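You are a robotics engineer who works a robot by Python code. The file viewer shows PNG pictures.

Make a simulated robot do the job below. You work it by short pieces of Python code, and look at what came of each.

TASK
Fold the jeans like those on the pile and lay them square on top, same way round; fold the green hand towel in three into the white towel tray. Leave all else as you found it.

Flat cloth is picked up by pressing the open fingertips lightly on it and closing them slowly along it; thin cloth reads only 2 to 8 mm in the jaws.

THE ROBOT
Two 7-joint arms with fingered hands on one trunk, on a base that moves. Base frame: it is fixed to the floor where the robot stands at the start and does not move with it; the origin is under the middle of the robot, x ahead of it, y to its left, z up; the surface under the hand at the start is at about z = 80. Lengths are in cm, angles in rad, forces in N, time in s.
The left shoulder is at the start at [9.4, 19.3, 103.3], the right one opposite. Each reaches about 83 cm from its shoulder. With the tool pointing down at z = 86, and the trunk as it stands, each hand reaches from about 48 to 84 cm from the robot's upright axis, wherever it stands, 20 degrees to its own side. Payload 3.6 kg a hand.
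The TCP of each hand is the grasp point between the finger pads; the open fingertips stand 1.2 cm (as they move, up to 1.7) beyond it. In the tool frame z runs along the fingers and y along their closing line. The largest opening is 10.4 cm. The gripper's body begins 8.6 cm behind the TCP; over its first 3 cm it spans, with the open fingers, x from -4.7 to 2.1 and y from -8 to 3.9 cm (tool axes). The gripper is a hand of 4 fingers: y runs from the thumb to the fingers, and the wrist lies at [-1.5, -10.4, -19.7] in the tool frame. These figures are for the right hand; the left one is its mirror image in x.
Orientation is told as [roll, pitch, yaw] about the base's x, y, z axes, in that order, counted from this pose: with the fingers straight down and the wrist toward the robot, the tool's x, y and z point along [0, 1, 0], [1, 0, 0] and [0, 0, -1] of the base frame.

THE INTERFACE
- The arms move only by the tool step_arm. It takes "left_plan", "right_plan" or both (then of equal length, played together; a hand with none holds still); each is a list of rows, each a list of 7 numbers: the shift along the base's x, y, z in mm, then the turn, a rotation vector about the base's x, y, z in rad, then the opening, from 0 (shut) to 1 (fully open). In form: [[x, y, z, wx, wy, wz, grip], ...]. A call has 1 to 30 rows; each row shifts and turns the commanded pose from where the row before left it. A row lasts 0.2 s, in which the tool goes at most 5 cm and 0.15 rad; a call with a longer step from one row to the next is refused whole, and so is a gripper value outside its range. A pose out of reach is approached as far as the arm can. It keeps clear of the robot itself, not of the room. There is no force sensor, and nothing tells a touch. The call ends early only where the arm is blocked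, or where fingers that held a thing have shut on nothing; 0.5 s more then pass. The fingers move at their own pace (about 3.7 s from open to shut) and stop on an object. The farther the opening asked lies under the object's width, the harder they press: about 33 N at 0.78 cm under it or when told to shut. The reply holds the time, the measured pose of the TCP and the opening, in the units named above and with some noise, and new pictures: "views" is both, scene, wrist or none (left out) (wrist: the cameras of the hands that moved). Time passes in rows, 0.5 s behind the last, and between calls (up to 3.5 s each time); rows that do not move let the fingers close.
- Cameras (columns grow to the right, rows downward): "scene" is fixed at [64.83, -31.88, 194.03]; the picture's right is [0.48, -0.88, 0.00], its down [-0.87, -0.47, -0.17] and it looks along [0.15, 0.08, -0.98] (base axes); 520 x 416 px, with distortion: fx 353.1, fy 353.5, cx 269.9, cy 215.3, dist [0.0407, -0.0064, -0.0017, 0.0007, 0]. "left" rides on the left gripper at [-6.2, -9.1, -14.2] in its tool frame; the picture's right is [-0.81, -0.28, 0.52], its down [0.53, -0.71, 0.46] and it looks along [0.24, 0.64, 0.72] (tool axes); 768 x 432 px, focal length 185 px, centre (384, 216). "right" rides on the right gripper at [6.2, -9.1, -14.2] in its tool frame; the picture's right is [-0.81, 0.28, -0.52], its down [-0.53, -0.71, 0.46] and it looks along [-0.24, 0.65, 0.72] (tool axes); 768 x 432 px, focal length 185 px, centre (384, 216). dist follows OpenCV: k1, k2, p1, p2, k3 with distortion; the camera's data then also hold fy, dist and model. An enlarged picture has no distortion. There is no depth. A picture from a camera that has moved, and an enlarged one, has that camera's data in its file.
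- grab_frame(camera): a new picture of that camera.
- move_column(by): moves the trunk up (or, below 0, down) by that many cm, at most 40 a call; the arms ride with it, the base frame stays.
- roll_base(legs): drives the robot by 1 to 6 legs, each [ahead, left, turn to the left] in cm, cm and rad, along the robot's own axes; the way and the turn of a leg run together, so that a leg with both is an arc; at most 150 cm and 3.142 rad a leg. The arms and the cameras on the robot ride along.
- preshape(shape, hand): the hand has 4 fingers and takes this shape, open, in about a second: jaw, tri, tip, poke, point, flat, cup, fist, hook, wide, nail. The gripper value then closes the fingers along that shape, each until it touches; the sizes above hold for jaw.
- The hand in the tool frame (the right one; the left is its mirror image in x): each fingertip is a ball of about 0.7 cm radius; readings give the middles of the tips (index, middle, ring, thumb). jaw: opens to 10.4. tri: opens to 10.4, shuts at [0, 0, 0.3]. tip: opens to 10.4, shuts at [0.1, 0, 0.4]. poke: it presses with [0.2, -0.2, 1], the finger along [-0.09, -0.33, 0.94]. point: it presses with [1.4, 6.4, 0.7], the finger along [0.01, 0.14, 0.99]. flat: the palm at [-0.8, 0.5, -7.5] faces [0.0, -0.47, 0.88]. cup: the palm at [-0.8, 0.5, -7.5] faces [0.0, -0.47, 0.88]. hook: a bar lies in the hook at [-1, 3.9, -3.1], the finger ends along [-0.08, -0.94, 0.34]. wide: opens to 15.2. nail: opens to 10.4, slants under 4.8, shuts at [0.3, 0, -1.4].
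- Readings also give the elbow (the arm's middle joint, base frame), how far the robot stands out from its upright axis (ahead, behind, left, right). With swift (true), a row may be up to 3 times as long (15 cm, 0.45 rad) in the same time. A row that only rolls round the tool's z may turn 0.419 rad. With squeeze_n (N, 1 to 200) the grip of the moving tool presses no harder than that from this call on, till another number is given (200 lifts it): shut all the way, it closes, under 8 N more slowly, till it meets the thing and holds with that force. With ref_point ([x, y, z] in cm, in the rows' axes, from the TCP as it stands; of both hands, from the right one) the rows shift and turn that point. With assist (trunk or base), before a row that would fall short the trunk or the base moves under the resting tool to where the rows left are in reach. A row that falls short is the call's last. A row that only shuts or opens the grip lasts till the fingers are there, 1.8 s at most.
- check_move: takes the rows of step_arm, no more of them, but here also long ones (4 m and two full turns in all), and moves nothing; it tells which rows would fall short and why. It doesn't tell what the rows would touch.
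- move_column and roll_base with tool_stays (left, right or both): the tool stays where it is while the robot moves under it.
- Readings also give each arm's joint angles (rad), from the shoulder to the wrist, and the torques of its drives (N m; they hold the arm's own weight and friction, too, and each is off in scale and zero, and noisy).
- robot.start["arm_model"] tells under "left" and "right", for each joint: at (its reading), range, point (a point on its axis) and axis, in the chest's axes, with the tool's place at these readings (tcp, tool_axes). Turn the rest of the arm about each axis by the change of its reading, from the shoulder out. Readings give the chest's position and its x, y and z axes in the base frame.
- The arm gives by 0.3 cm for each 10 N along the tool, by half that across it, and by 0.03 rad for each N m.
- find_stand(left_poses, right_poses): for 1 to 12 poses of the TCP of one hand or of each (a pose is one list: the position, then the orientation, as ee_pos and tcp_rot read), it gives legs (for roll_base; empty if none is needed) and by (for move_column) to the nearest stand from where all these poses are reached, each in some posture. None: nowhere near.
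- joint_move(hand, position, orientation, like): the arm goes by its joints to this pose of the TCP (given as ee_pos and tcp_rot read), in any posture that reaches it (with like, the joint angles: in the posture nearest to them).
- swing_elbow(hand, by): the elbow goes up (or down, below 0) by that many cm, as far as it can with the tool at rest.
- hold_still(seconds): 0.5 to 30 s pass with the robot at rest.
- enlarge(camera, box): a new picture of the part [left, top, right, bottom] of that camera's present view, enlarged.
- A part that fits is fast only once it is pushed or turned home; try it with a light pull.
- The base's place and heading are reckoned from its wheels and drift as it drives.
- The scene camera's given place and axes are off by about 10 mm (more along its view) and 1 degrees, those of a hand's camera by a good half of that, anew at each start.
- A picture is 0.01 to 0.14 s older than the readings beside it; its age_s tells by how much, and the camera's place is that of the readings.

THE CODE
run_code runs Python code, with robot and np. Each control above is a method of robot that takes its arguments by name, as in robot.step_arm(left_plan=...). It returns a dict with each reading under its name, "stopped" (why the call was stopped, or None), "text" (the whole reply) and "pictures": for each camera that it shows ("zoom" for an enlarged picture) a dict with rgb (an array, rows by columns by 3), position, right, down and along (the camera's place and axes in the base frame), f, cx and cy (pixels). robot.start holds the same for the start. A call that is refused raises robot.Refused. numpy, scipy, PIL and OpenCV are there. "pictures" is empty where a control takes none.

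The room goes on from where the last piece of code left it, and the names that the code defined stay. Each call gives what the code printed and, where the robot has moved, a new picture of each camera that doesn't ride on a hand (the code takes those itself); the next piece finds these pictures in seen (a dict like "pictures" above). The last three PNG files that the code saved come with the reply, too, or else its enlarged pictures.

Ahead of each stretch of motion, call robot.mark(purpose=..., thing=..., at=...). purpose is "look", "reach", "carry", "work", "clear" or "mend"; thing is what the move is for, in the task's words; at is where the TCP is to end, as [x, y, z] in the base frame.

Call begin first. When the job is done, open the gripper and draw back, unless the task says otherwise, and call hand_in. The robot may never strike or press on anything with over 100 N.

Request:
begin()

```text
The code runs in /workdir/runs/start0.
time: 0.0
left_ee_pos: [48.88, 8.35, 96.04]
left_tcp_rot: [0.0, 0.0, 0.002]
left_gripper_width: 10.36
left_shape: jaw
left_fingertips: [[-0.6, 5.76, 0.39], [1.04, 5.95, 0.43], [2.75, 6.06, 0.09], [-0.02, -5.9, 0.15]]
left_joint angles: [2.046, 0.583, -0.929, 2.18, 1.068, -2.011, 1.264]
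left_joint torques: [13.98, -0.12, 6.98, -2.02, -0.59, 0.36, 0.11]
left_elbow: [36.7, 34.5, 100.7]
right_ee_pos: [47.08, -23.52, 95.85]
right_tcp_rot: [0.0, 0.0, 0.0]
right_gripper_width: 10.36
right_shape: jaw
right_fingertips: [[0.61, 5.75, 0.37], [-1.07, 5.87, 0.37], [-2.86, 5.82, -0.01], [0.03, -5.84, 0.15]]
right_joint angles: [1.717, 1.009, -0.487, 2.279, -1.955, 1.906, -2.243]
right_joint torques: [9.64, 4.82, 6.36, -0.58, -0.49, -0.4, 0.04]
right_elbow: [26.3, -44.9, 97.2]
trunk travel left (down, up): [-26.0, 27.6]
robot x, y, heading: [0.1, -0.14, -0.001]
stands out: [56.0, 29.0, 42.0, 53.0]
chest position: [7.77, -0.0, 104.44]
chest axes: [[0.8066, 0.0, -0.5911], [0.0, 1.0, 0.0], [0.5911, 0.0, 0.8066]]
at 0 s; pictures: scene
```

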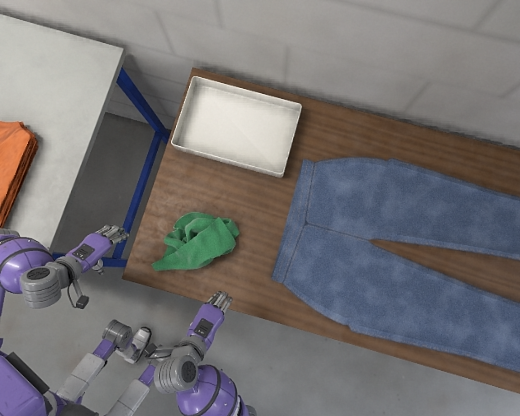

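```python
from PIL import Image
import json
def save(p,name,scale=1):
    im=Image.fromarray(p['rgb'])
    if scale!=1: im=im.resize((int(im.width*scale),int(im.height*scale)),Image.LANCZOS)
    im.save(name)
print({k:(v if k not in('pictures','arm_model','text') else '...') for k,v in robot.start.items()})
print(robot.start['arm_model'])
s=robot.start['pictures']['scene']
print({k:v for k,v in s.items() if k!='rgb'})
save(s,'s.png',2.5)
L=robot.grab_frame(camera='left');R=robot.grab_frame(camera='right')
l=L['pictures']['left'];r=R['pictures']['right']
print({k:v for k,v in l.items() if k!='rgb'})
print({k:v for k,v in r.items() if k!='rgb'})
save(l,'l.png',2);save(r,'r.png',2)
```

```text
{'stopped': None, 'text': '...', 'time': 0.0, 'left_ee_pos': [48.88, 8.35, 96.04], 'left_tcp_rot': [0.0, 0.0, 0.002], 'left_gripper_width': 10.36, 'left_shape': 'jaw', 'left_fingertips': [[-0.6, 5.76, 0.39], [1.04, 5.95, 0.43], [2.75, 6.06, 0.09], [-0.02, -5.9, 0.15]], 'left_joint angles': [2.046, 0.583, -0.929, 2.18, 1.068, -2.011, 1.264], 'left_joint torques': [13.98, -0.12, 6.98, -2.02, -0.59, 0.36, 0.11], 'left_elbow': [36.7, 34.5, 100.7], 'right_ee_pos': [47.08, -23.52, 95.85], 'right_tcp_rot': [0.0, 0.0, 0.0], 'right_gripper_width': 10.36, 'right_shape': 'jaw', 'right_fingertips': [[0.61, 5.75, 0.37], [-1.07, 5.87, 0.37], [-2.86, 5.82, -0.01], [0.03, -5.84, 0.15]], 'right_joint angles': [1.717, 1.009, -0.487, 2.279, -1.955, 1.906, -2.243], 'right_joint torques': [9.64, 4.82, 6.36, -0.58, -0.49, -0.4, 0.04], 'right_elbow': [26.3, -44.9, 97.2], 'trunk travel left (down, up)': [-26.0, 27.6], 'robot x, y, heading': [0.1, -0.14, -0.001], 'stands out': [56.0, 29.0, 42.0, 53.0], 'chest position': [7.77, -0.0, 104.44], 'chest axes': [[0.8066, 0.0, -0.5911], [0.0, 1.0, 0.0], [0.5911, 0.0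, 0.8066]], 'pictures': '...', 'arm_model': '...'}
{'left': {'at': [2.04553, 0.58294, -0.92782, 2.17922, 1.06797, -2.01044, 1.26432], 'range': [[-1.15192, 2.96706], [-0.40143, 2.56563], [-2.56563, 2.56563], [0.03491, 2.51327], [-2.86234, 2.86234], [-2.00713, 2.00713], [-3.00197, 3.00197]], 'point': [[2.0, 12.46, 0.0], [2.0, 19.26, 0.0], [8.95, 24.41, 3.57], [25.51, 34.49, 14.05], [24.46, 26.74, 19.73], [18.04, 9.84, 27.26], [23.31, 9.84, 25.67]], 'axis': [[0.0, -1.0, 0.0], [-0.457, 0.0, 0.8894], [-0.7426, -0.5504, -0.3816], [0.6593, -0.5006, -0.561], [0.3278, 0.8629, -0.3847], [-0.2752, -0.3023, -0.9126], [-0.9574, -0.0007, 0.2889]], 'slides': [False, False, False, False, False, False, False], 'tcp': [38.12, 8.35, 17.52], 'tool_axes': [[-0.0009, 1.0, -0.0005], [0.8069, 0.001, 0.5907], [0.5907, 0.0001, -0.8069]]}, 'right': {'at': [1.71828, 1.00828, -0.48607, 2.27957, -1.95529, 1.9052, -2.24222], 'range': [[-1.15192, 2.96706], [-0.40143, 2.56563], [-2.56563, 2.56563], [0.03491, 2.51327], [-2.86234, 2.86234], [-2.00713, 2.00713], [-3.00197, 3.00197]], 'point': [[2.0, -12.46, 0.0], [2.0, -19.26, 0.0], [6.94, -27.18, 0.73], [19.22, -44.93, 5.16], [19.54, -39.51, 13.16], [16.7, -25.02, 26.03], [21.97, -25.02, 24.44]], 'axis': [[0.0, -1.0, 0.0], [0.1469, 0.0, -0.9891], [0.5275, -0.8459, 0.0784], [-0.8085, -0.4715, 0.3522], [-0.1452, 0.7398, 0.657], [-0.2255, 0.6218, -0.75], [0.9576, 0.0, -0.2879]], 'slides': [False, False, False, False, False, False, False], 'tcp': [36.79, -23.52, 16.3], 'tool_axes': [[-0.0001, 1.0, -0.0003], [0.8063, 0.0003, 0.5915], [0.5915, -0.0002, -0.8063]]}}
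{'position': array([ 64.83, -31.88, 194.03]), 'right': array([ 0.4776, -0.8786,  0.    ]), 'down': array([-0.8654, -0.4705, -0.1723]), 'along': array([ 0.1514,  0.0823, -0.985 ]), 'f': 353.1, 'cx': 269.9, 'cy': 215.3, 'fy': 353.5, 'dist': array([ 0.0407, -0.0064, -0.0017,  0.0007,  0.    ]), 'model': 'radial', 'age_s': 0.097}
{'position': array([ 39.86,   2.15, 110.22]), 'right': array([-0.2732, -0.8108, -0.5176]), 'down': array([-0.7144,  0.5314, -0.4553]), 'along': array([ 0.6442,  0.2454, -0.7244]), 'f': 184.8, 'cx': 384.0, 'cy': 216.0, 'age_s': 0.035}
{'position': array([ 37.97, -17.32, 109.99]), 'right': array([ 0.2757, -0.8099,  0.5179]), 'down': array([-0.712 , -0.534 , -0.4561]), 'along': array([ 0.6459, -0.2429, -0.7238]), 'f': 184.8, 'cx': 384.0, 'cy': 216.0, 'age_s': 0.023}
at 0 s; pictures: s.png, l.png, r.png
```

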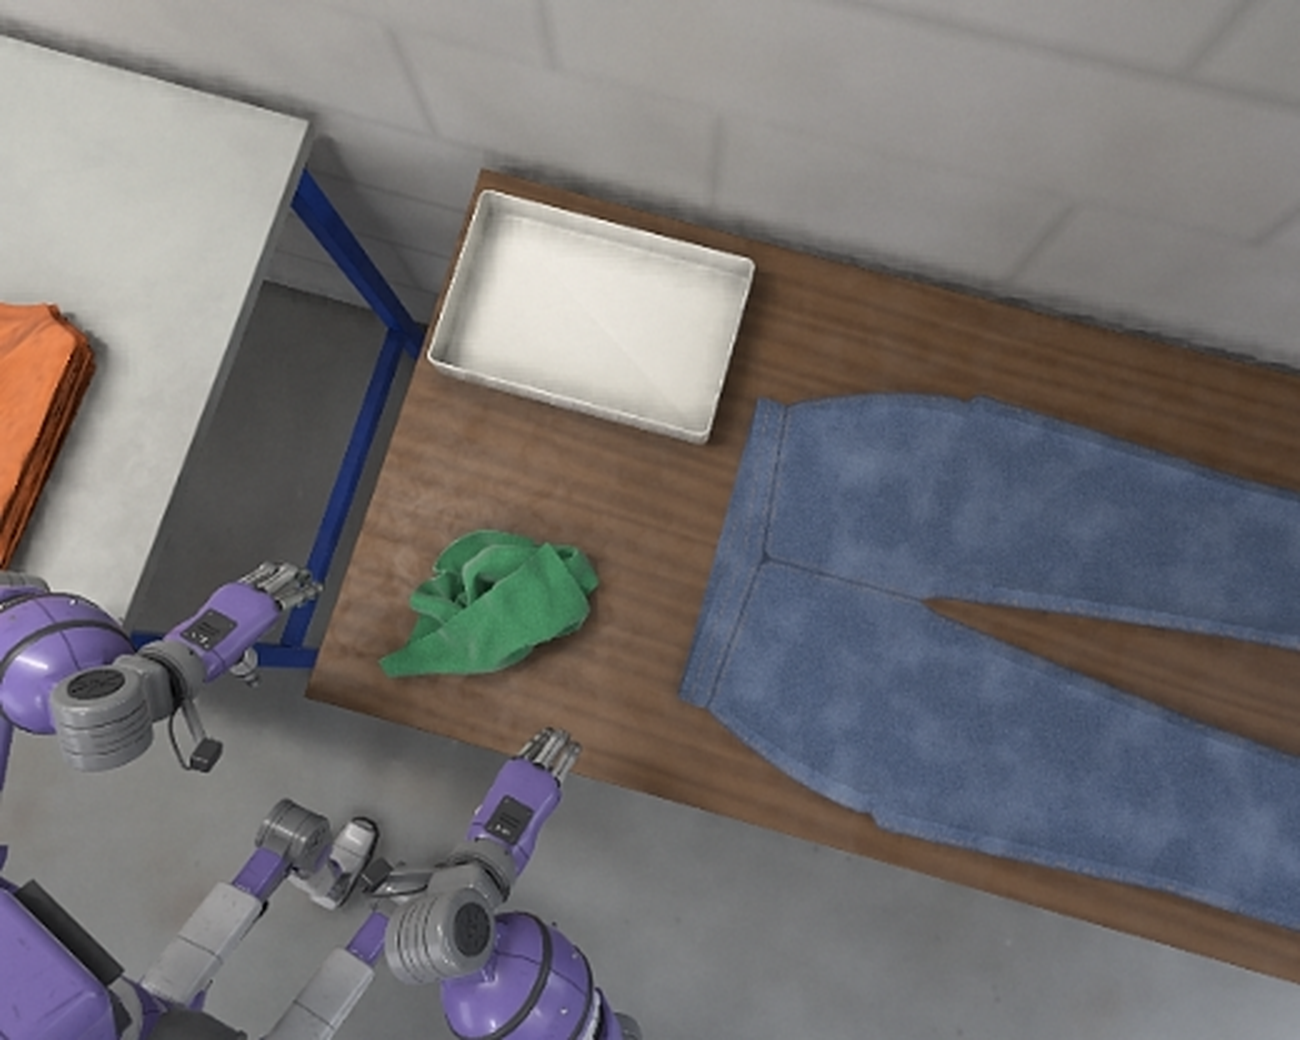

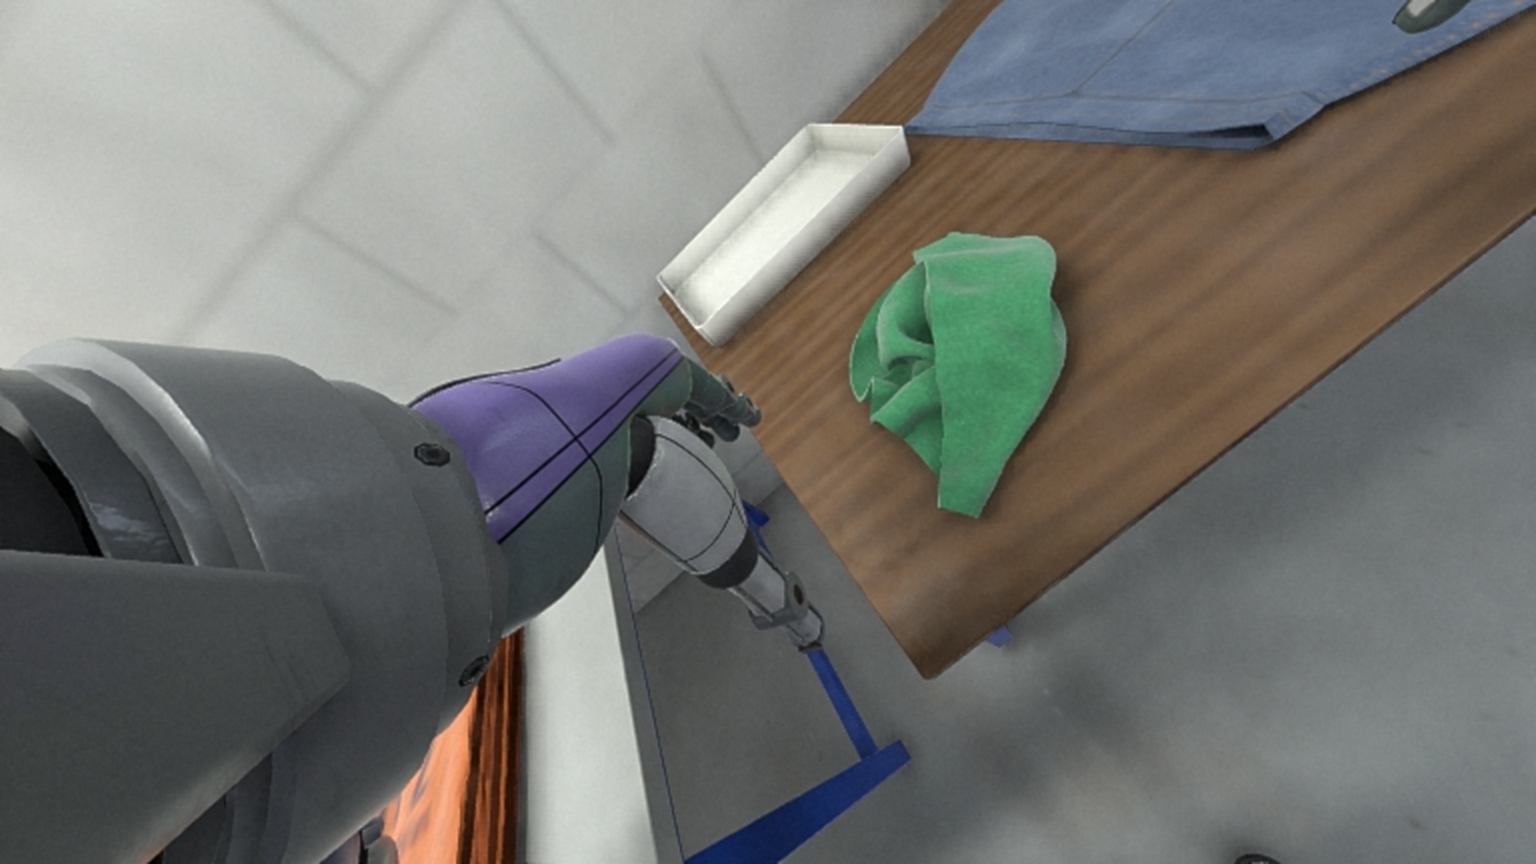

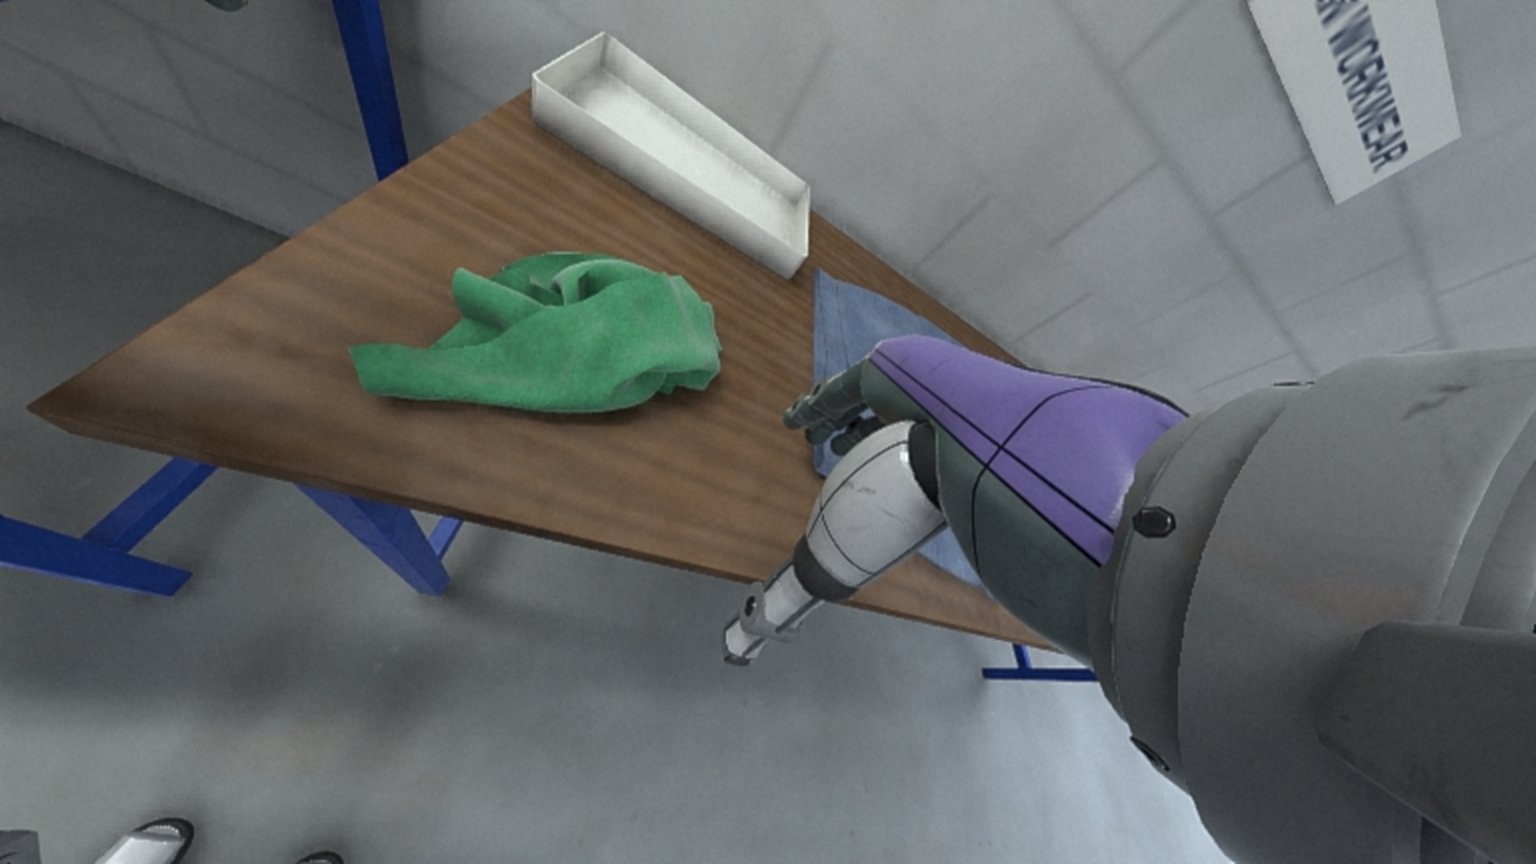

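```python
import cv2
from scipy.spatial.transform import Rotation as Rot
def proj(p,P):
    P=np.asarray(P,float); d=P-p['position']
    x=d@p['right']; y=d@p['down']; z=d@p['along']
    zz=np.where(z>1e-3,z,np.nan)
    x=x/zz; y=y/zz
    if p.get('dist') is not None:
        k1,k2,p1,p2,k3=p['dist']; r2=x*x+y*y
        rad=1+k1*r2+k2*r2**2+k3*r2**3
        x,y=x*rad+2*p1*x*y+p2*(r2+2*x*x), y*rad+p1*(r2+2*y*y)+2*p2*x*y
    return np.stack([p['cx']+p['f']*x,p['cy']+p.get('fy',p['f'])*y],-1)
def ray(p,u,v):
    x=(u-p['cx'])/p['f']; y=(v-p['cy'])/p.get('fy',p['f'])
    if p.get('dist') is not None:
        K=np.array([[p['f'],0,p['cx']],[0,p.get('fy',p['f']),p['cy']],[0,0,1]])
        x,y=cv2.undistortPoints(np.array([[[u,v]]],float),K,np.array(p['dist'],float))[0,0]
    d=x*p['right']+y*p['down']+p['along']
    return d/np.linalg.norm(d)
def hit(p,u,v,z=80):
    d=ray(p,u,v); t=(z-p['position'][2])/d[2]
    return p['position']+t*d
def tri(obs):
    A=np.zeros((3,3));b=np.zeros(3)
    for p,u,v in obs:
        d=ray(p,u,v);M=np.eye(3)-np.outer(d,d);A+=M;b+=M@p['position']
    X=np.linalg.solve(A,b)
    return X,[round(float(np.linalg.norm(np.cross(X-p['position'],ray(p,u,v)))),2) for p,u,v in obs]
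def ortho(p,x0,x1,y0,y1,z=80,ppc=8,grid=10,name=None):
    # up = +x, left=+y
    xs=x1-(np.arange(int((x1-x0)*ppc))+.5)/ppc; ys=y1-(np.arange(int((y1-y0)*ppc))+.5)/ppc
    X,Y=np.meshgrid(xs,ys,indexing='ij')
    uv=proj(p,np.stack([X,Y,np.full_like(X,z)],-1)); uv=np.nan_to_num(uv,nan=-10).astype(np.float32)
    im=cv2.remap(p['rgb'],uv[...,0],uv[...,1],cv2.INTER_CUBIC)
    if grid:
        o=im.copy()
        for x in np.arange(np.ceil(x0/grid)*grid,x1,grid):
            r_=int((x1-x)*ppc);cv2.line(o,(0,r_),(im.shape[1],r_),(255,255,0),1)
        for y in np.arange(np.ceil(y0/grid)*grid,y1,grid):
            c=int((y1-y)*ppc);cv2.line(o,(c,0),(c,im.shape[0]),(255,255,0),1)
        im=cv2.addWeighted(im,.7,o,.3,0)
        for x in np.arange(np.ceil(x0/grid)*grid,x1,grid):
            cv2.putText(im,'%d'%x,(2,int((x1-x)*ppc)-2),0,.45,(255,255,0),1)
        for y in np.arange(np.ceil(y0/grid)*grid,y1,grid):
            cv2.putText(im,'%d'%y,(int((y1-y)*ppc)+2,12),0,.45,(255,255,0),1)
    if name: Image.fromarray(im).save(name)
    return im
ortho(s,0,170,-140,90,80,6,name='o.png')
print('table corner near-left',tri([(s,307/2.5,696/2.5),(l,929/2,678/2),(r,28/2,408/2)]))
print('table far-left',tri([(s,483/2.5,169/2.5),(l,660/2,299/2)]))
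print('towel tip',tri([(s,381/2.5,660/2.5),(l,939/2,508/2),(r,349/2,349/2)]))
print('towel tip2',tri([(s,387/2.5,677/2.5),(l,977/2,517/2),(r,364/2,392/2)]))
print('tray near-left',tri([(s,430/2.5,356/2.5),(l,697/2,328/2),(r,533/2,75/2)]))
print('tray far-left',tri([(s,485/2.5,192/2.5),(l,657/2,279/2),(r,604/2,34/2)]))
print('tray far-right',tri([(s,754/2.5,261/2.5),(l,809/2,125/2),(r,809/2,187/2)]))
print('tray near-right',tri([(s,708/2.5,436/2.5),(l,903/2,127/2),(r,807/2,257/2)]))
z=robot.enlarge(camera='scene',box=[0,90,104,250]); save(z['pictures']['zoom'],'z.png')
z=robot.enlarge(camera='scene',box=[140,195,250,285]); save(z['pictures']['zoom'],'z2.png')
print({k:(v if k!='rgb' else v.shape) for k,v in z['pictures']['zoom'].items()})
```

```text
table corner near-left (array([41.20696773,  9.31316073, 77.12505269]), [0.79, 0.66, 0.6])
table far-left (array([115.94977557,  25.69085304,  78.86983145]), [1.04, 1.04])
towel tip (array([50.33742265,  2.18332652, 80.54242151]), [0.75, 0.61, 0.33])
towel tip2 (array([48.7626166 ,  0.3388112 , 79.51894231]), [1.06, 0.67, 0.54])
tray near-left (array([87.59893965, 16.2518404 , 83.90871229]), [0.65, 0.72, 0.19])
tray far-left (array([110.93761987,  21.60732656,  83.93774341]), [0.66, 0.77, 0.17])
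tray far-right (array([118.9313744 , -15.50274336,  84.31155371]), [1.41, 1.13, 0.32])
tray near-right (array([ 95.0472347 , -21.08036533,  84.41355439]), [1.02, 0.59, 0.5])
{'position': array([ 64.83, -31.88, 194.03]), 'right': array([ 0.4776, -0.8786,  0.    ]), 'down': array([-0.8654, -0.4705, -0.1723]), 'along': array([ 0.1514,  0.0823, -0.985 ]), 'f': 1639.7, 'cx': 606.4, 'cy': 94.0, 'age_s': 0.097, 'rgb': (417, 520, 3)}
at 0 s; pictures: o.png, z.png, z2.png
```

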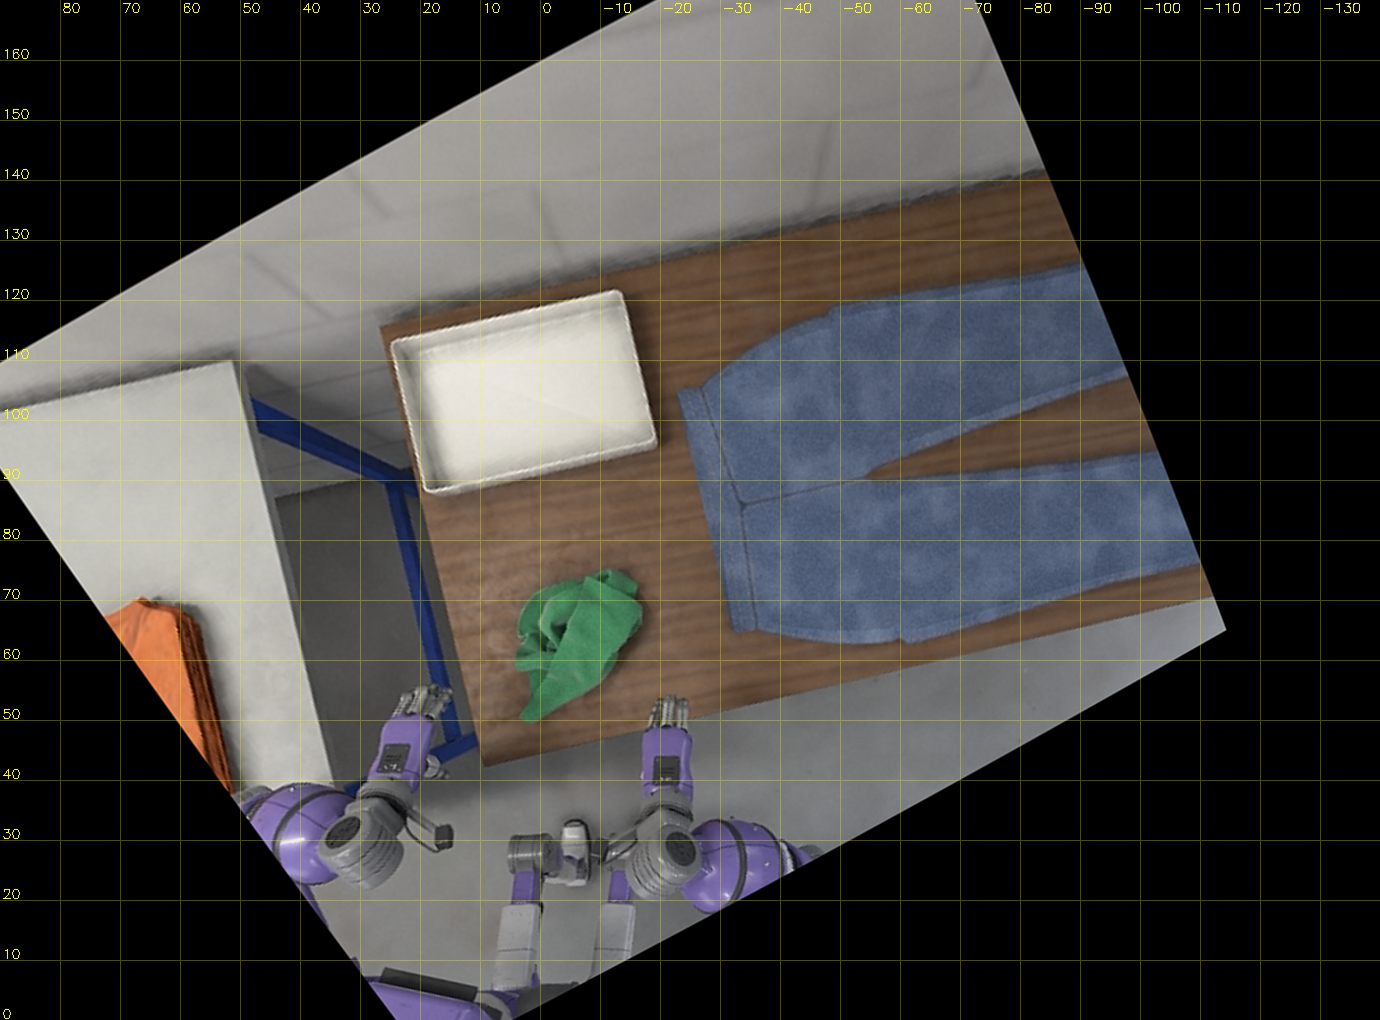

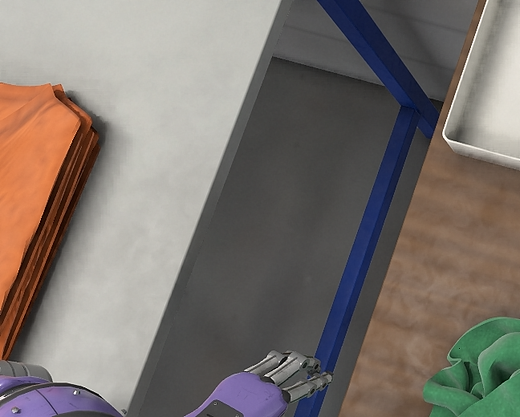

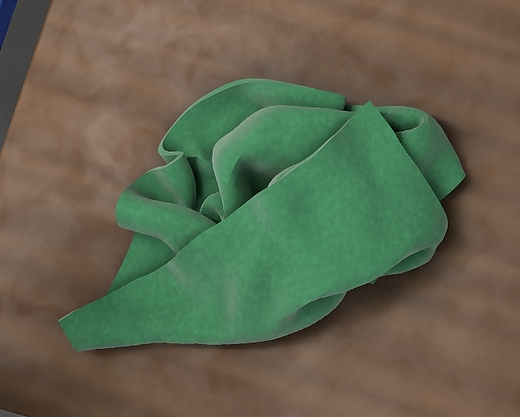

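```python
z=robot.enlarge(camera='left',box=[150,280,350,432]); save(z['pictures']['zoom'],'z.png',1.5)
z=robot.enlarge(camera='right',box=[440,0,768,200]); save(z['pictures']['zoom'],'z2.png',1.5)
z=robot.enlarge(camera='left',box=[430,0,768,190]); save(z['pictures']['zoom'],'z3.png',1.5)
```

```text
at 0 s; pictures: z.png, z2.png, z3.png
```

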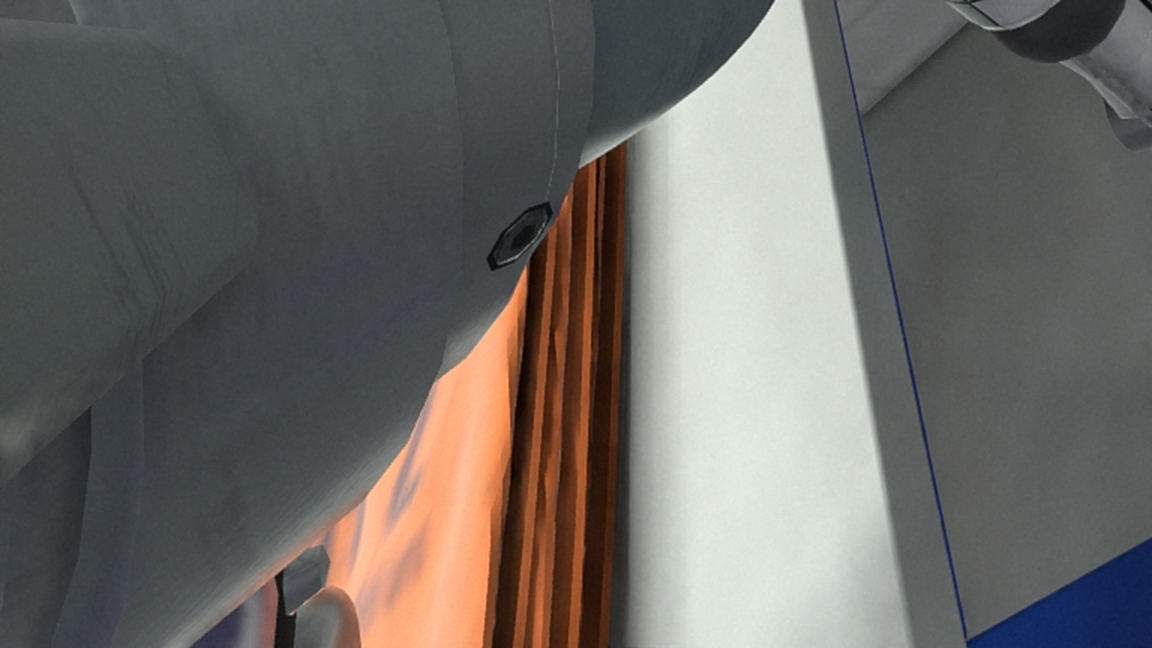

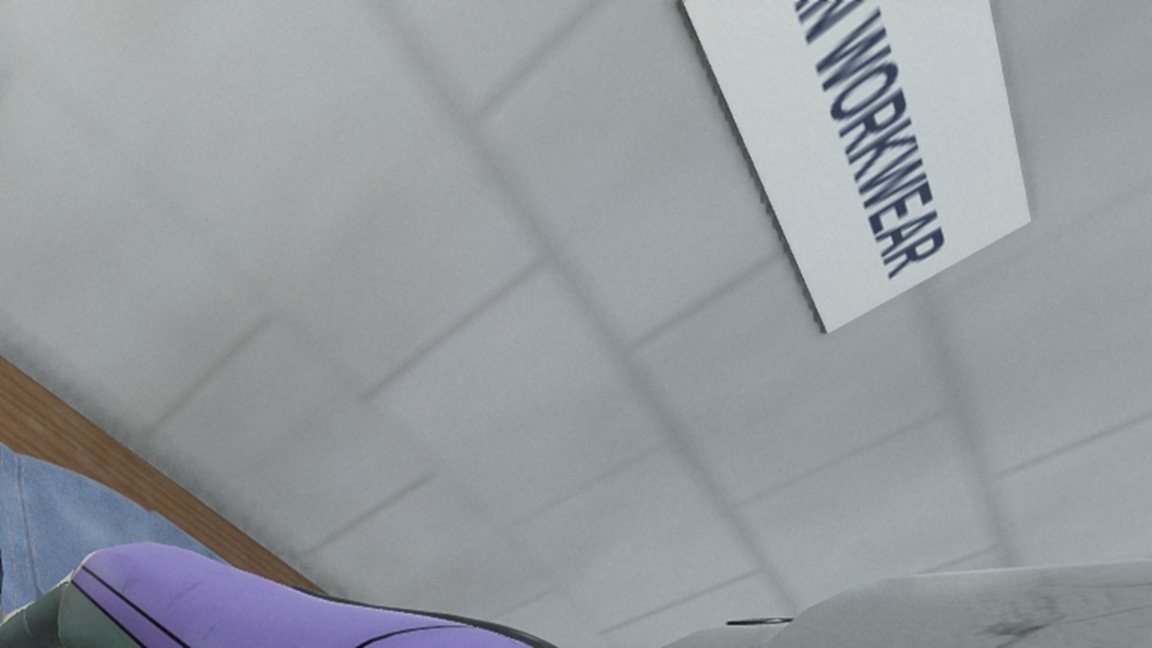

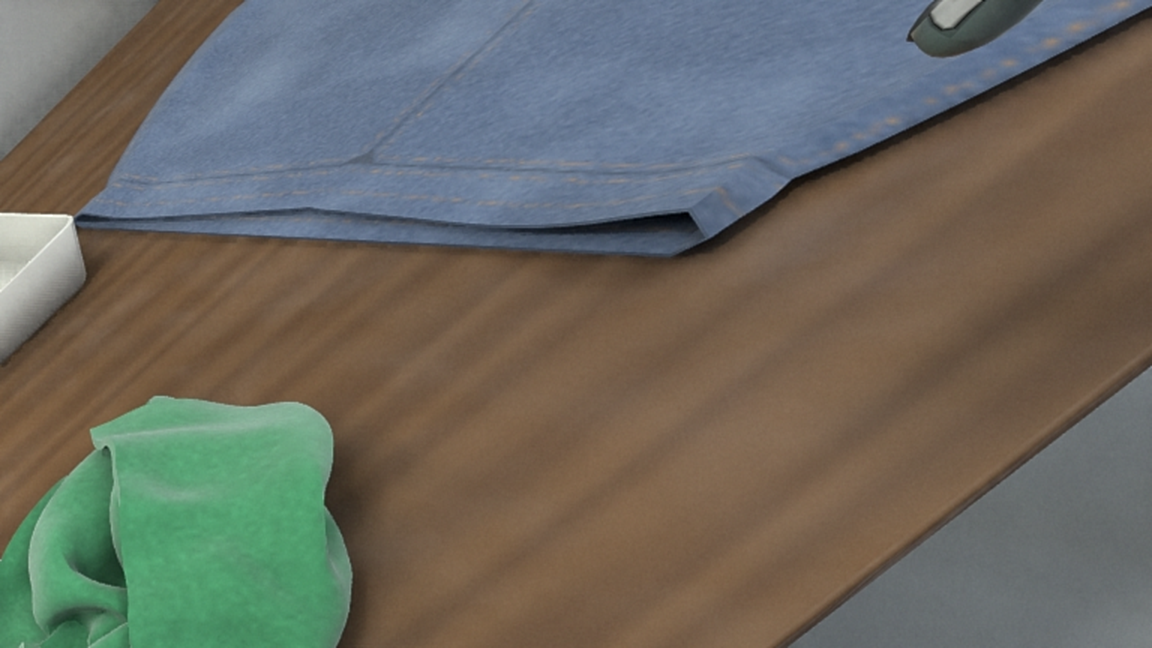

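```python
a=hit(s,307/2.5,696/2.5,79.5);b=hit(s,1299/2.5,983/2.5,79.5);print(a,b,np.degrees(np.arctan2(b[0]-a[0],a[1]-b[1])))
th=np.radians(13.0)
def T(p): 
    p=np.asarray(p,float);return np.array([p[0]*np.cos(th)+p[1]*np.sin(th),-p[0]*np.sin(th)+p[1]*np.cos(th),*p[2:]]).round(1)
for nm,(u,v) in dict(footR=(984,675),footL=(437,595),footLL=(182,585)).items():
    print(nm,T(hit(r,u/2,v/2,1)))
print(T(hit(r,1060/2,650/2,80)),T(hit(r,28/2,408/2,80)),T(hit(r,500/2,527/2,80)),T(hit(l,1535/2,207/2,80)),T(hit(l,929/2,674/2,80)))
z=robot.enlarge(camera='right',box=[450,260,600,380]); save(z['pictures']['zoom'],'z2.png',1.5)
z=robot.enlarge(camera='right',box=[0,0,300,200]); save(z['pictures']['zoom'],'z.png',1.5)
```

```text
[42.27444639  8.98690192 79.5       ] [  70.69320421 -112.6922586    79.5       ] 13.14605824000735
footR [  46.7 -194.1    1. ]
footL [44. -8.  1.]
footLL [39.4 26.   1. ]
[ 41.5 -90.5  80. ] [41.  -2.1 80. ] [ 40.6 -21.9  80. ] [ 41.4 -43.2  80. ] [42.  -1.5 80. ]
at 0 s; pictures: z2.png, z.png
```

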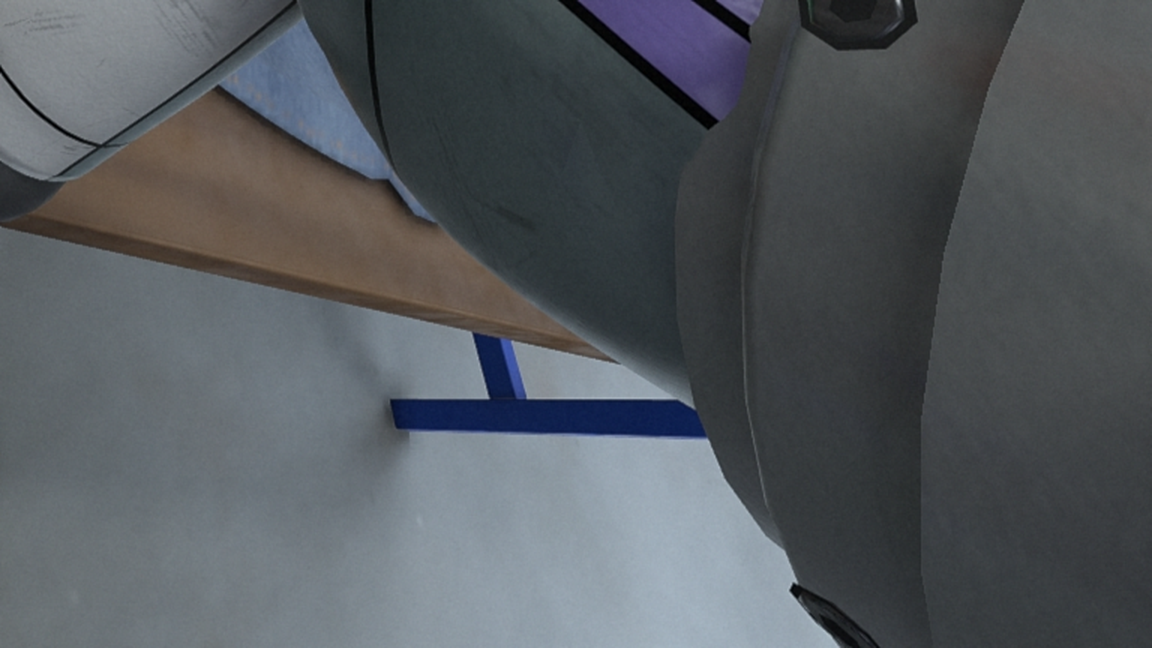

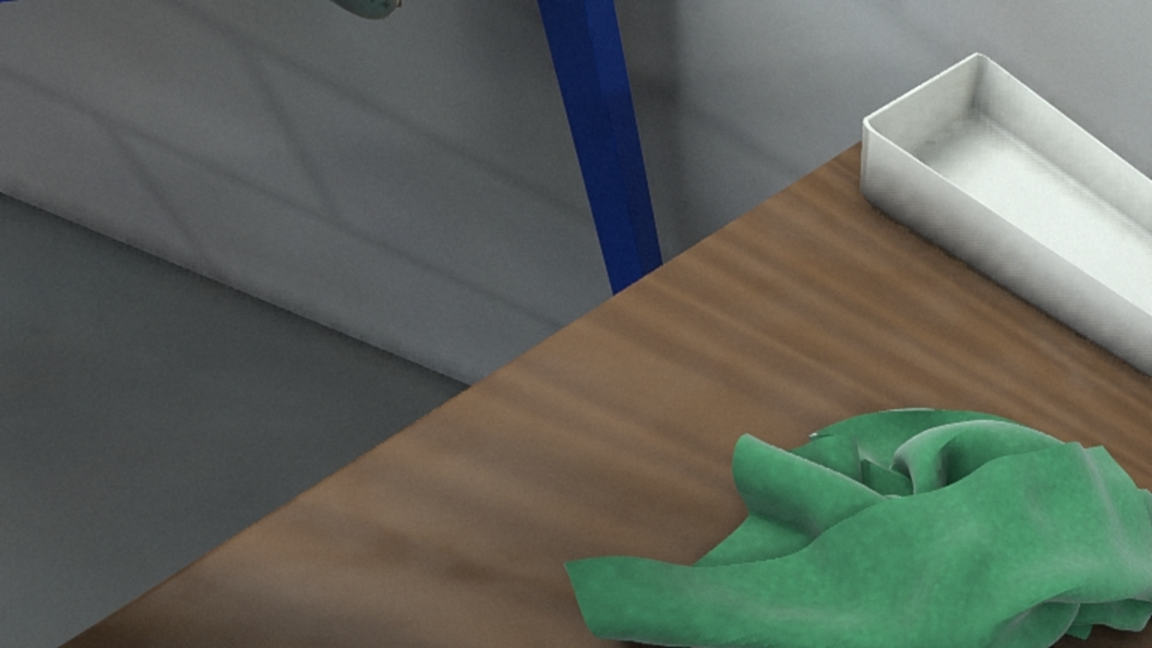

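```python
R0=np.array([[0,1,0],[1,0,0],[0,0,-1]],float).T
def RM(rpy): return Rot.from_euler('xyz',rpy).as_matrix()@R0
def RPY(M): return Rot.from_matrix(M@R0.T).as_euler('xyz')
CAM={}
for h,p in (('left',l),('right',r)):
    M=RM(L[h+'_tcp_rot']);t=np.array(L[h+'_ee_pos'])
    CAM[h]=dict(position=M.T@(p['position']-t),right=M.T@p['right'],down=M.T@p['down'],along=M.T@p['along'])
def camat(h,pos,M):
    c=CAM[h];return dict(position=np.array(pos)+M@c['position'],right=M@c['right'],down=M@c['down'],along=M@c['along'],f=184.8,cx=384,cy=216)
th=np.radians(13.1)
def B(p):
    p=np.asarray(p,float);return np.array([p[0]*np.cos(th)-p[1]*np.sin(th),p[0]*np.sin(th)+p[1]*np.cos(th),*p[2:]])
def drawrect(im,c,u0,u1,v0,v1,z=80,col=(255,0,0)):
    pts=[]
    for (a,b) in [((u0,v0),(u1,v0)),((u1,v0),(u1,v1)),((u1,v1),(u0,v1)),((u0,v1),(u0,v0))]:
        for t in np.linspace(0,1,30): pts.append(B([a[0]+t*(b[0]-a[0]),a[1]+t*(b[1]-a[1]),z]))
    for q in proj(c,np.array(pts)):
        if np.all(np.isfinite(q)) and np.abs(q).max()<3000: cv2.circle(im,(int(q[0]),int(q[1])),2,col,-1)
ims=[]
for (lp,lr,rp,rr) in [([50,25,122],[0,-0.3,0.9],[52,-35,122],[0,-0.3,-0.9]),([45,30,122],[0,-0.4,1.3],[50,-38,122],[0,-0.4,-1.1])]:
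    a=l['rgb'].copy();b=r['rgb'].copy()
    drawrect(a,camat('left',lp,RM(lr)),43,118,25,145)
    drawrect(b,camat('right',rp,RM(rr)),43,118,-200,-150)
    ims.append(np.hstack([a,b]))
Image.fromarray(np.vstack(ims)).save('sim.png')
```

```text
Traceback (most recent call last):
  File "code5", line 7, in <module>
    M=RM(L[h+'_tcp_rot']);t=np.array(L[h+'_ee_pos'])
         ~^^^^^^^^^^^^^^
KeyError: 'left_tcp_rot'
at 0 s; pictures: none, as the robot has not moved
```

```python
print(L.keys())
CAM={}
for h,p in (('left',l),('right',r)):
    M=RM(robot.start[h+'_tcp_rot']);t=np.array(robot.start[h+'_ee_pos'])
    CAM[h]=dict(position=M.T@(p['position']-t),right=M.T@p['right'],down=M.T@p['down'],along=M.T@p['along'])
def camat(h,pos,M):
    c=CAM[h];return dict(position=np.array(pos)+M@c['position'],right=M@c['right'],down=M@c['down'],along=M@c['along'],f=184.8,cx=384,cy=216)
th=np.radians(13.1)
def B(p):
    p=np.asarray(p,float);return np.array([p[0]*np.cos(th)-p[1]*np.sin(th),p[0]*np.sin(th)+p[1]*np.cos(th),*p[2:]])
def drawrect(im,c,u0,u1,v0,v1,z=80,col=(255,0,0)):
    pts=[]
    for (a,b) in [((u0,v0),(u1,v0)),((u1,v0),(u1,v1)),((u1,v1),(u0,v1)),((u0,v1),(u0,v0))]:
        for t in np.linspace(0,1,30): pts.append(B([a[0]+t*(b[0]-a[0]),a[1]+t*(b[1]-a[1]),z]))
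    for q in proj(c,np.array(pts)):
        if np.all(np.isfinite(q)) and np.abs(q).max()<3000: cv2.circle(im,(int(q[0]),int(q[1])),2,col,-1)
ims=[]
for (lp,lr,rp,rr) in [([50,25,122],[0,-0.3,0.9],[52,-35,122],[0,-0.3,-0.9]),([45,30,122],[0,-0.4,1.3],[50,-38,122],[0,-0.4,-1.1]),([58,18,118],[0.4,-0.6,0],[58,-25,118],[-0.4,-0.6,0])]:
    a=l['rgb'].copy();b=r['rgb'].copy()
    drawrect(a,camat('left',lp,RM(lr)),43,118,25,145);drawrect(a,camat('left',lp,RM(lr)),43,118,-200,-150,col=(0,255,0))
    drawrect(b,camat('right',rp,RM(rr)),43,118,-200,-150,col=(0,255,0));drawrect(b,camat('right',rp,RM(rr)),43,118,25,145)
    ims.append(np.hstack([a,b]))
Image.fromarray(np.vstack(ims)).save('sim.png')
```

```text
dict_keys(['stopped', 'text', 'taken', 'pictures'])
at 0 s; pictures: sim.png
```

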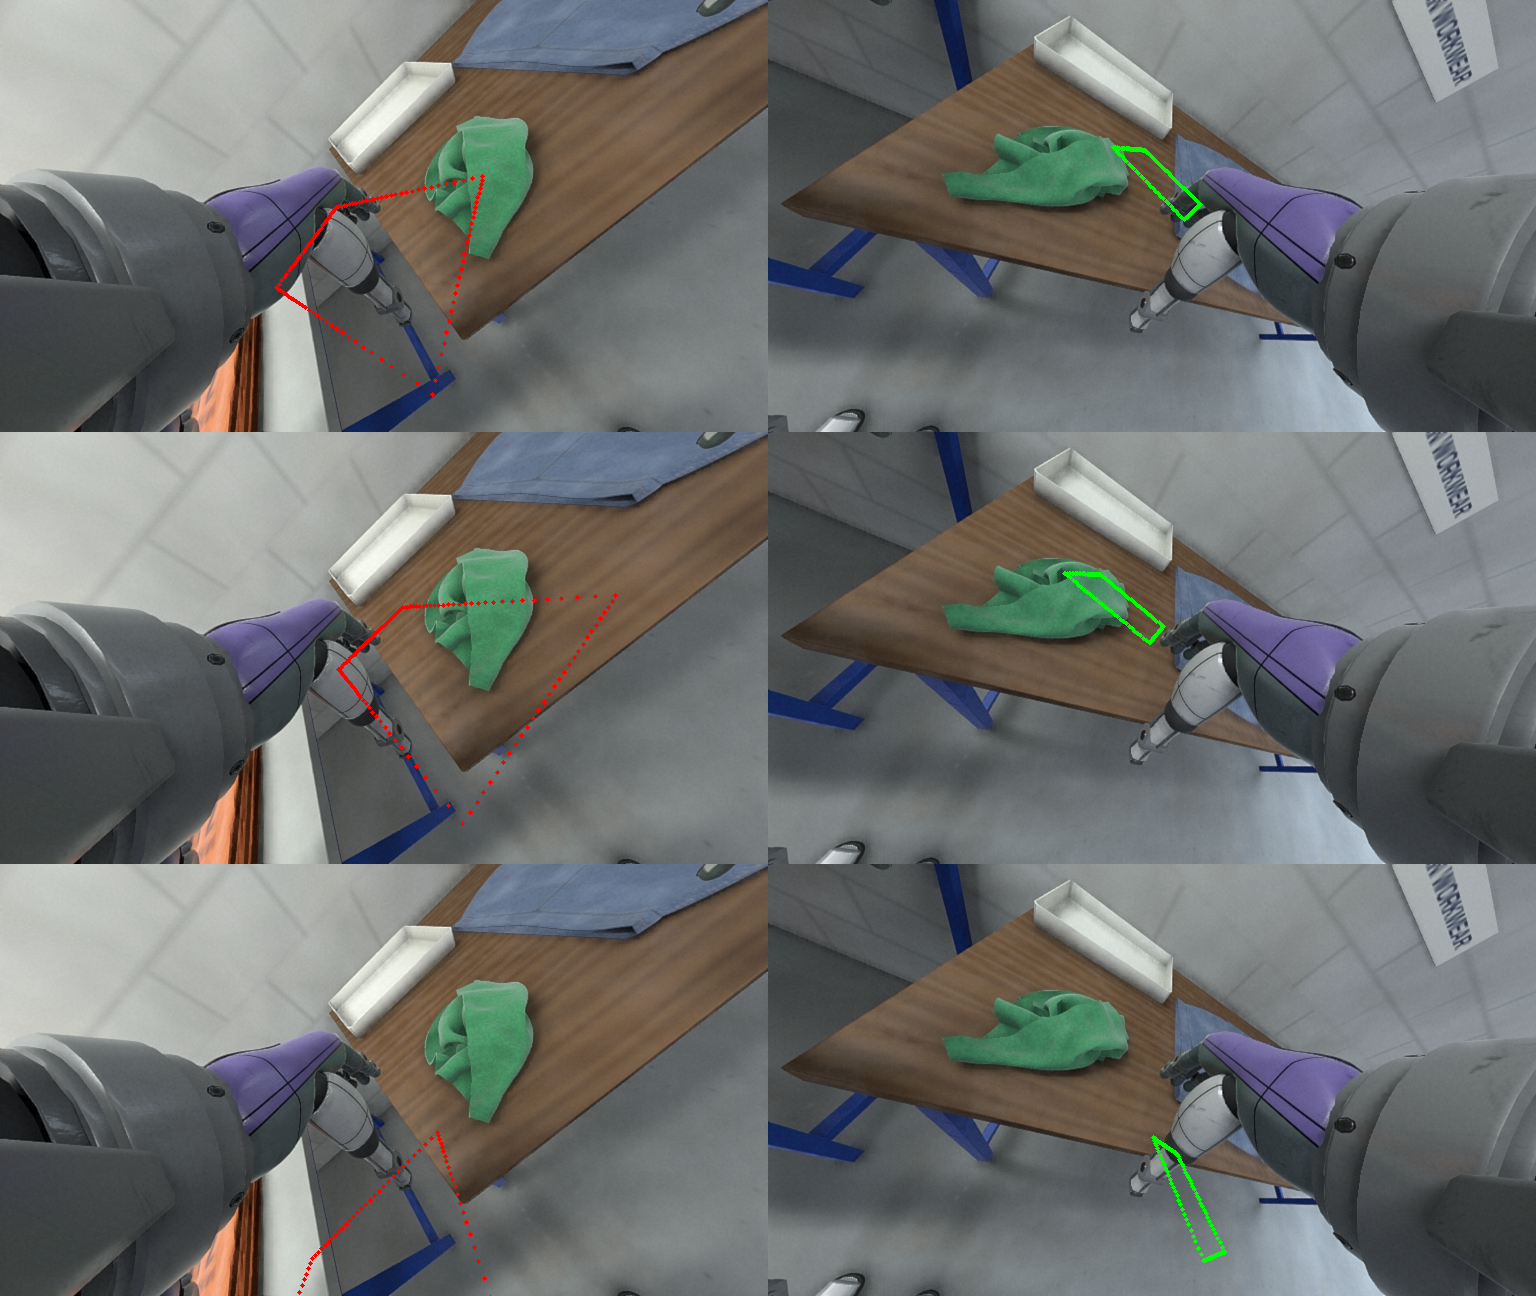

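```python
ST=dict(robot.start)
CMD={h:[np.array(ST[h+'_ee_pos'],float),RM(ST[h+'_tcp_rot']),1.0] for h in('left','right')}
def upd(res):
    for k,v in res.items():
        if k not in('pictures',): ST[k]=v
    return res
def sync(hs=('left','right')):
    for h in hs:
        CMD[h][0]=np.array(ST[h+'_ee_pos'],float);CMD[h][1]=RM(ST[h+'_tcp_rot'])
def show(full=False):
    for h in('left','right'):
        print(h,'T',T(ST[h+'_ee_pos']),'pos',ST[h+'_ee_pos'],'rot',ST[h+'_tcp_rot'],'w',ST[h+'_gripper_width'],'err',(np.array(ST[h+'_ee_pos'])-CMD[h][0]).round(2),'elb',T(ST[h+'_elbow']))
        if full: print('   q',ST[h+'_joint angles'],'tau',ST[h+'_joint torques'])
    print('base',ST['robot x, y, heading'],T(ST['robot x, y, heading'][:2]),'trunk',ST['trunk travel left (down, up)'],'chest',T(ST['chest position']),'out',ST['stands out'],'stopped',ST['stopped'],'t',ST['time'])
def mkrows(wps,step=4.0,rstep=0.12,start=None):
    # wps: list of dicts hand->(pos,M,grip) ; optional 'n'
    cur={h:[CMD[h][0].copy(),CMD[h][1].copy(),CMD[h][2]] for h in CMD} if start is None else {h:list(v) for h,v in start.items()}
    hands=[h for h in('left','right') if any(h in w for w in wps)]
    rows={h:[] for h in hands}
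    for w in wps:
        n=w.get('n',1);seg={}
        for h in hands:
            p,M,g=w.get(h,(None,None,None))
            p=cur[h][0] if p is None else np.array(p,float);M=cur[h][1] if M is None else M;g=cur[h][2] if g is None else g
            d=p-cur[h][0];rv=Rot.from_matrix(M@cur[h][1].T).as_rotvec()
            n=max(n,int(np.ceil(np.linalg.norm(d)/w.get('step',step)-1e-6)),int(np.ceil(np.linalg.norm(rv)/rstep-1e-6)))
            seg[h]=(d,rv,cur[h][2],g);cur[h]=[p,M,g]
        for h in hands:
            d,rv,g0,g1=seg[h]
            for i in range(n): rows[h].append([*map(float,d*10/n),*map(float,rv/n),float(g0+(g1-g0)*(i+1)/n)])
    return rows,cur
def chk(wps,**k):
    rows,cur=mkrows(wps,step=400,rstep=3,**k)
    res=robot.check_move(**{h+'_plan':v for h,v in rows.items()});print(res['text']);return res
def go(wps,step=4.0,rstep=0.12,views='none',**kw):
    rows,cur=mkrows(wps,step,rstep);n=len(next(iter(rows.values())))
    k=int(np.ceil(n/30));per=int(np.ceil(n/k))
    for i in range(0,n,per):
        res=upd(robot.step_arm(**{h+'_plan':v[i:i+per] for h,v in rows.items()},views=views if i+per>=n else 'none',**kw))
        if res['stopped']:
            print('STOPPED',res['stopped']);print(res['text']);sync(list(rows))
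            for h in rows: CMD[h][2]=rows[h][min(i+per,n)-1][6]
            return res
    for h in rows: CMD[h]=cur[h]
    return res
def pic(c): return robot.grab_frame(camera=c)['pictures'][c]
def zoom(c,box): return robot.enlarge(camera=c,box=[int(b) for b in box])['pictures']['zoom']
chk([dict(left=([48,30,120],RM([0,-0.4,1.3]),1),right=([50,-38,120],RM([0,-0.4,-1.1]),1))])
```

```text
left hand would fall short: row 1 (row 1: joint 1, 6 at its end (1 is at the shoulder); short by 15.6 cm and 0.646 rad; another posture of the arm reaches the last pose; with assist the robot looks for a place from which the rows are in reach)
right hand would fall short: row 1 (row 1: joint 1, 6 at its end (1 is at the shoulder); short by 9.3 cm and 0.384 rad; another posture of the arm reaches the last pose; with assist the robot looks for a place from which the rows are in reach)
left fingertips at the last pose, as now bent (base frame): [[50.0, 35.1, 122.0], [48.4, 35.7, 121.9], [46.8, 36.1, 122.3], [46.6, 24.8, 117.5]]
right fingertips at the last pose, as now bent (base frame): [[53.0, -42.6, 122.0], [51.6, -43.5, 121.9], [50.0, -44.1, 122.3], [47.6, -33.2, 117.5]]
at 0 s; pictures: scene
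```

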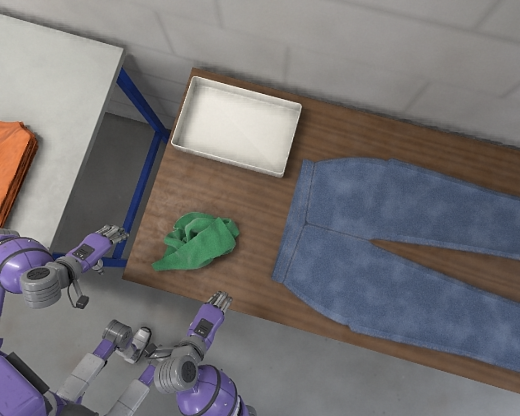

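```python
AM=robot.start['arm_model']
def fk(h,q,full=False):
    m=AM[h];Rm=np.eye(3);t=np.zeros(3);pts=[];axs=[]
    for i in range(7):
        a=np.array(m['axis'][i],float);a/=np.linalg.norm(a);p=np.array(m['point'][i],float)
        pts.append(Rm@p+t);axs.append(Rm@a)
        Ri=Rot.from_rotvec(a*(q[i]-m['at'][i])).as_matrix()
        t=Rm@(p-Ri@p)+t;Rm=Rm@Ri
    P=Rm@np.array(m['tcp'])+t;M=Rm@np.array(m['tool_axes']).T
    return (P,M,pts,axs) if full else (P,M)
def chest(): return np.array(ST['chest position'],float),np.array(ST['chest axes'],float).T
cp,cM=chest()
for h in('left','right'):
    P,M=fk(h,ST[h+'_joint angles']);print(cp+cM@P,RPY(cM@M))
def ik(h,pos,M,q0=None,ch=None,it=150):
    cp,cM=ch if ch is not None else chest()
    Pt=cM.T@(np.array(pos)-cp);Mt=cM.T@M
    q=np.array(ST[h+'_joint angles'] if q0 is None else q0,float);rg=np.array(AM[h]['range'])
    for k in range(it):
        P,Mc,pts,axs=fk(h,q,True)
        e=np.r_[(Pt-P)/30,Rot.from_matrix(Mt@Mc.T).as_rotvec()]
        if np.linalg.norm(e)<1e-3:break
        J=np.array([np.r_[np.cross(axs[i],P-pts[i])/30,axs[i]] for i in range(7)]).T
        free=np.ones(7,bool)
        for _ in range(3):
            Jf=J*free;dq=Jf.T@np.linalg.solve(Jf@Jf.T+.002*np.eye(6),e)
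            bad=((q>=rg[:,1]-1e-6)&(dq>0))|((q<=rg[:,0]+1e-6)&(dq<0))
            if not bad.any():break
            free&=~bad
        dq*=min(1,.2/np.abs(dq).max());q=np.clip(q+dq,rg[:,0],rg[:,1])
    return q,np.linalg.norm(e[:3])*30,np.linalg.norm(e[3:])
for lp,lr,rp,rr in [([45,55,115],[0,-0.5,1.2],[52,-55,115],[0,-0.5,-1.1]),([50,50,112],[0,-0.5,1.1],[55,-50,115],[0,-0.5,-1.0])]:
    print(ik('left',lp,RM(lr)),ik('right',rp,RM(rr)))
    chk([dict(left=(lp,RM(lr),1),right=(rp,RM(rr),1))])
```

```text
[48.85220017  8.35880202 96.01883351] [0.00187306 0.00048332 0.00030974]
[ 47.05681194 -23.56285431  95.75751643] [-0.00160346  0.00254819 -0.00013752]
(array([ 2.96250299,  1.34997865, -1.61760074,  1.83631756,  0.62956734,
       -1.9955825 ,  1.06079693]), np.float64(0.004306255537194901), np.float64(8.87600445251255e-05)) (array([ 2.25082465,  1.14075218, -0.7882466 ,  1.63845126, -2.79362149,
        1.92961465, -2.3299542 ]), np.float64(0.001715706002014515), np.float64(7.725760741748185e-06))
left hand would fall short: row 1 (row 1: joint 1, 6 at its end (1 is at the shoulder); short by 12.6 cm and 0.314 rad; another posture of the arm reaches the last pose; with assist the robot looks for a place from which the rows are in reach)
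left fingertips at the last pose, as now bent (base frame): [[47.5, 59.7, 117.5], [45.9, 60.4, 117.5], [44.3, 60.9, 117.9], [43.2, 50.3, 112.0]]
right fingertips at the last pose, as now bent (base frame): [[54.9, -59.4, 117.5], [53.5, -60.3, 117.5], [51.9, -60.9, 117.8], [49.7, -50.5, 112.0]]
(array([ 2.77380308,  1.26931117, -1.53700776,  1.8791144 ,  0.65842261,
       -1.96147471,  1.19068457]), np.float64(0.0014096470060186448), np.float64(8.654591853430684e-06)) (array([ 2.27148906,  1.05641784, -0.82440892,  1.66312925, -2.7634121 ,
        1.9438708 , -2.29959481]), np.float64(0.022393690277027197), np.float64(0.0006586297299701394))
every row is in reach
left fingertips at the last pose, as now bent (base frame): [[52.9, 54.4, 114.5], [51.5, 55.3, 114.5], [49.9, 56.0, 114.9], [47.7, 45.5, 109.0]]
right fingertips at the last pose, as now bent (base frame): [[58.3, -54.1, 117.5], [57.0, -55.1, 117.5], [55.4, -55.9, 117.8], [52.3, -45.7, 112.0]]
at 0 s; pictures: scene
```

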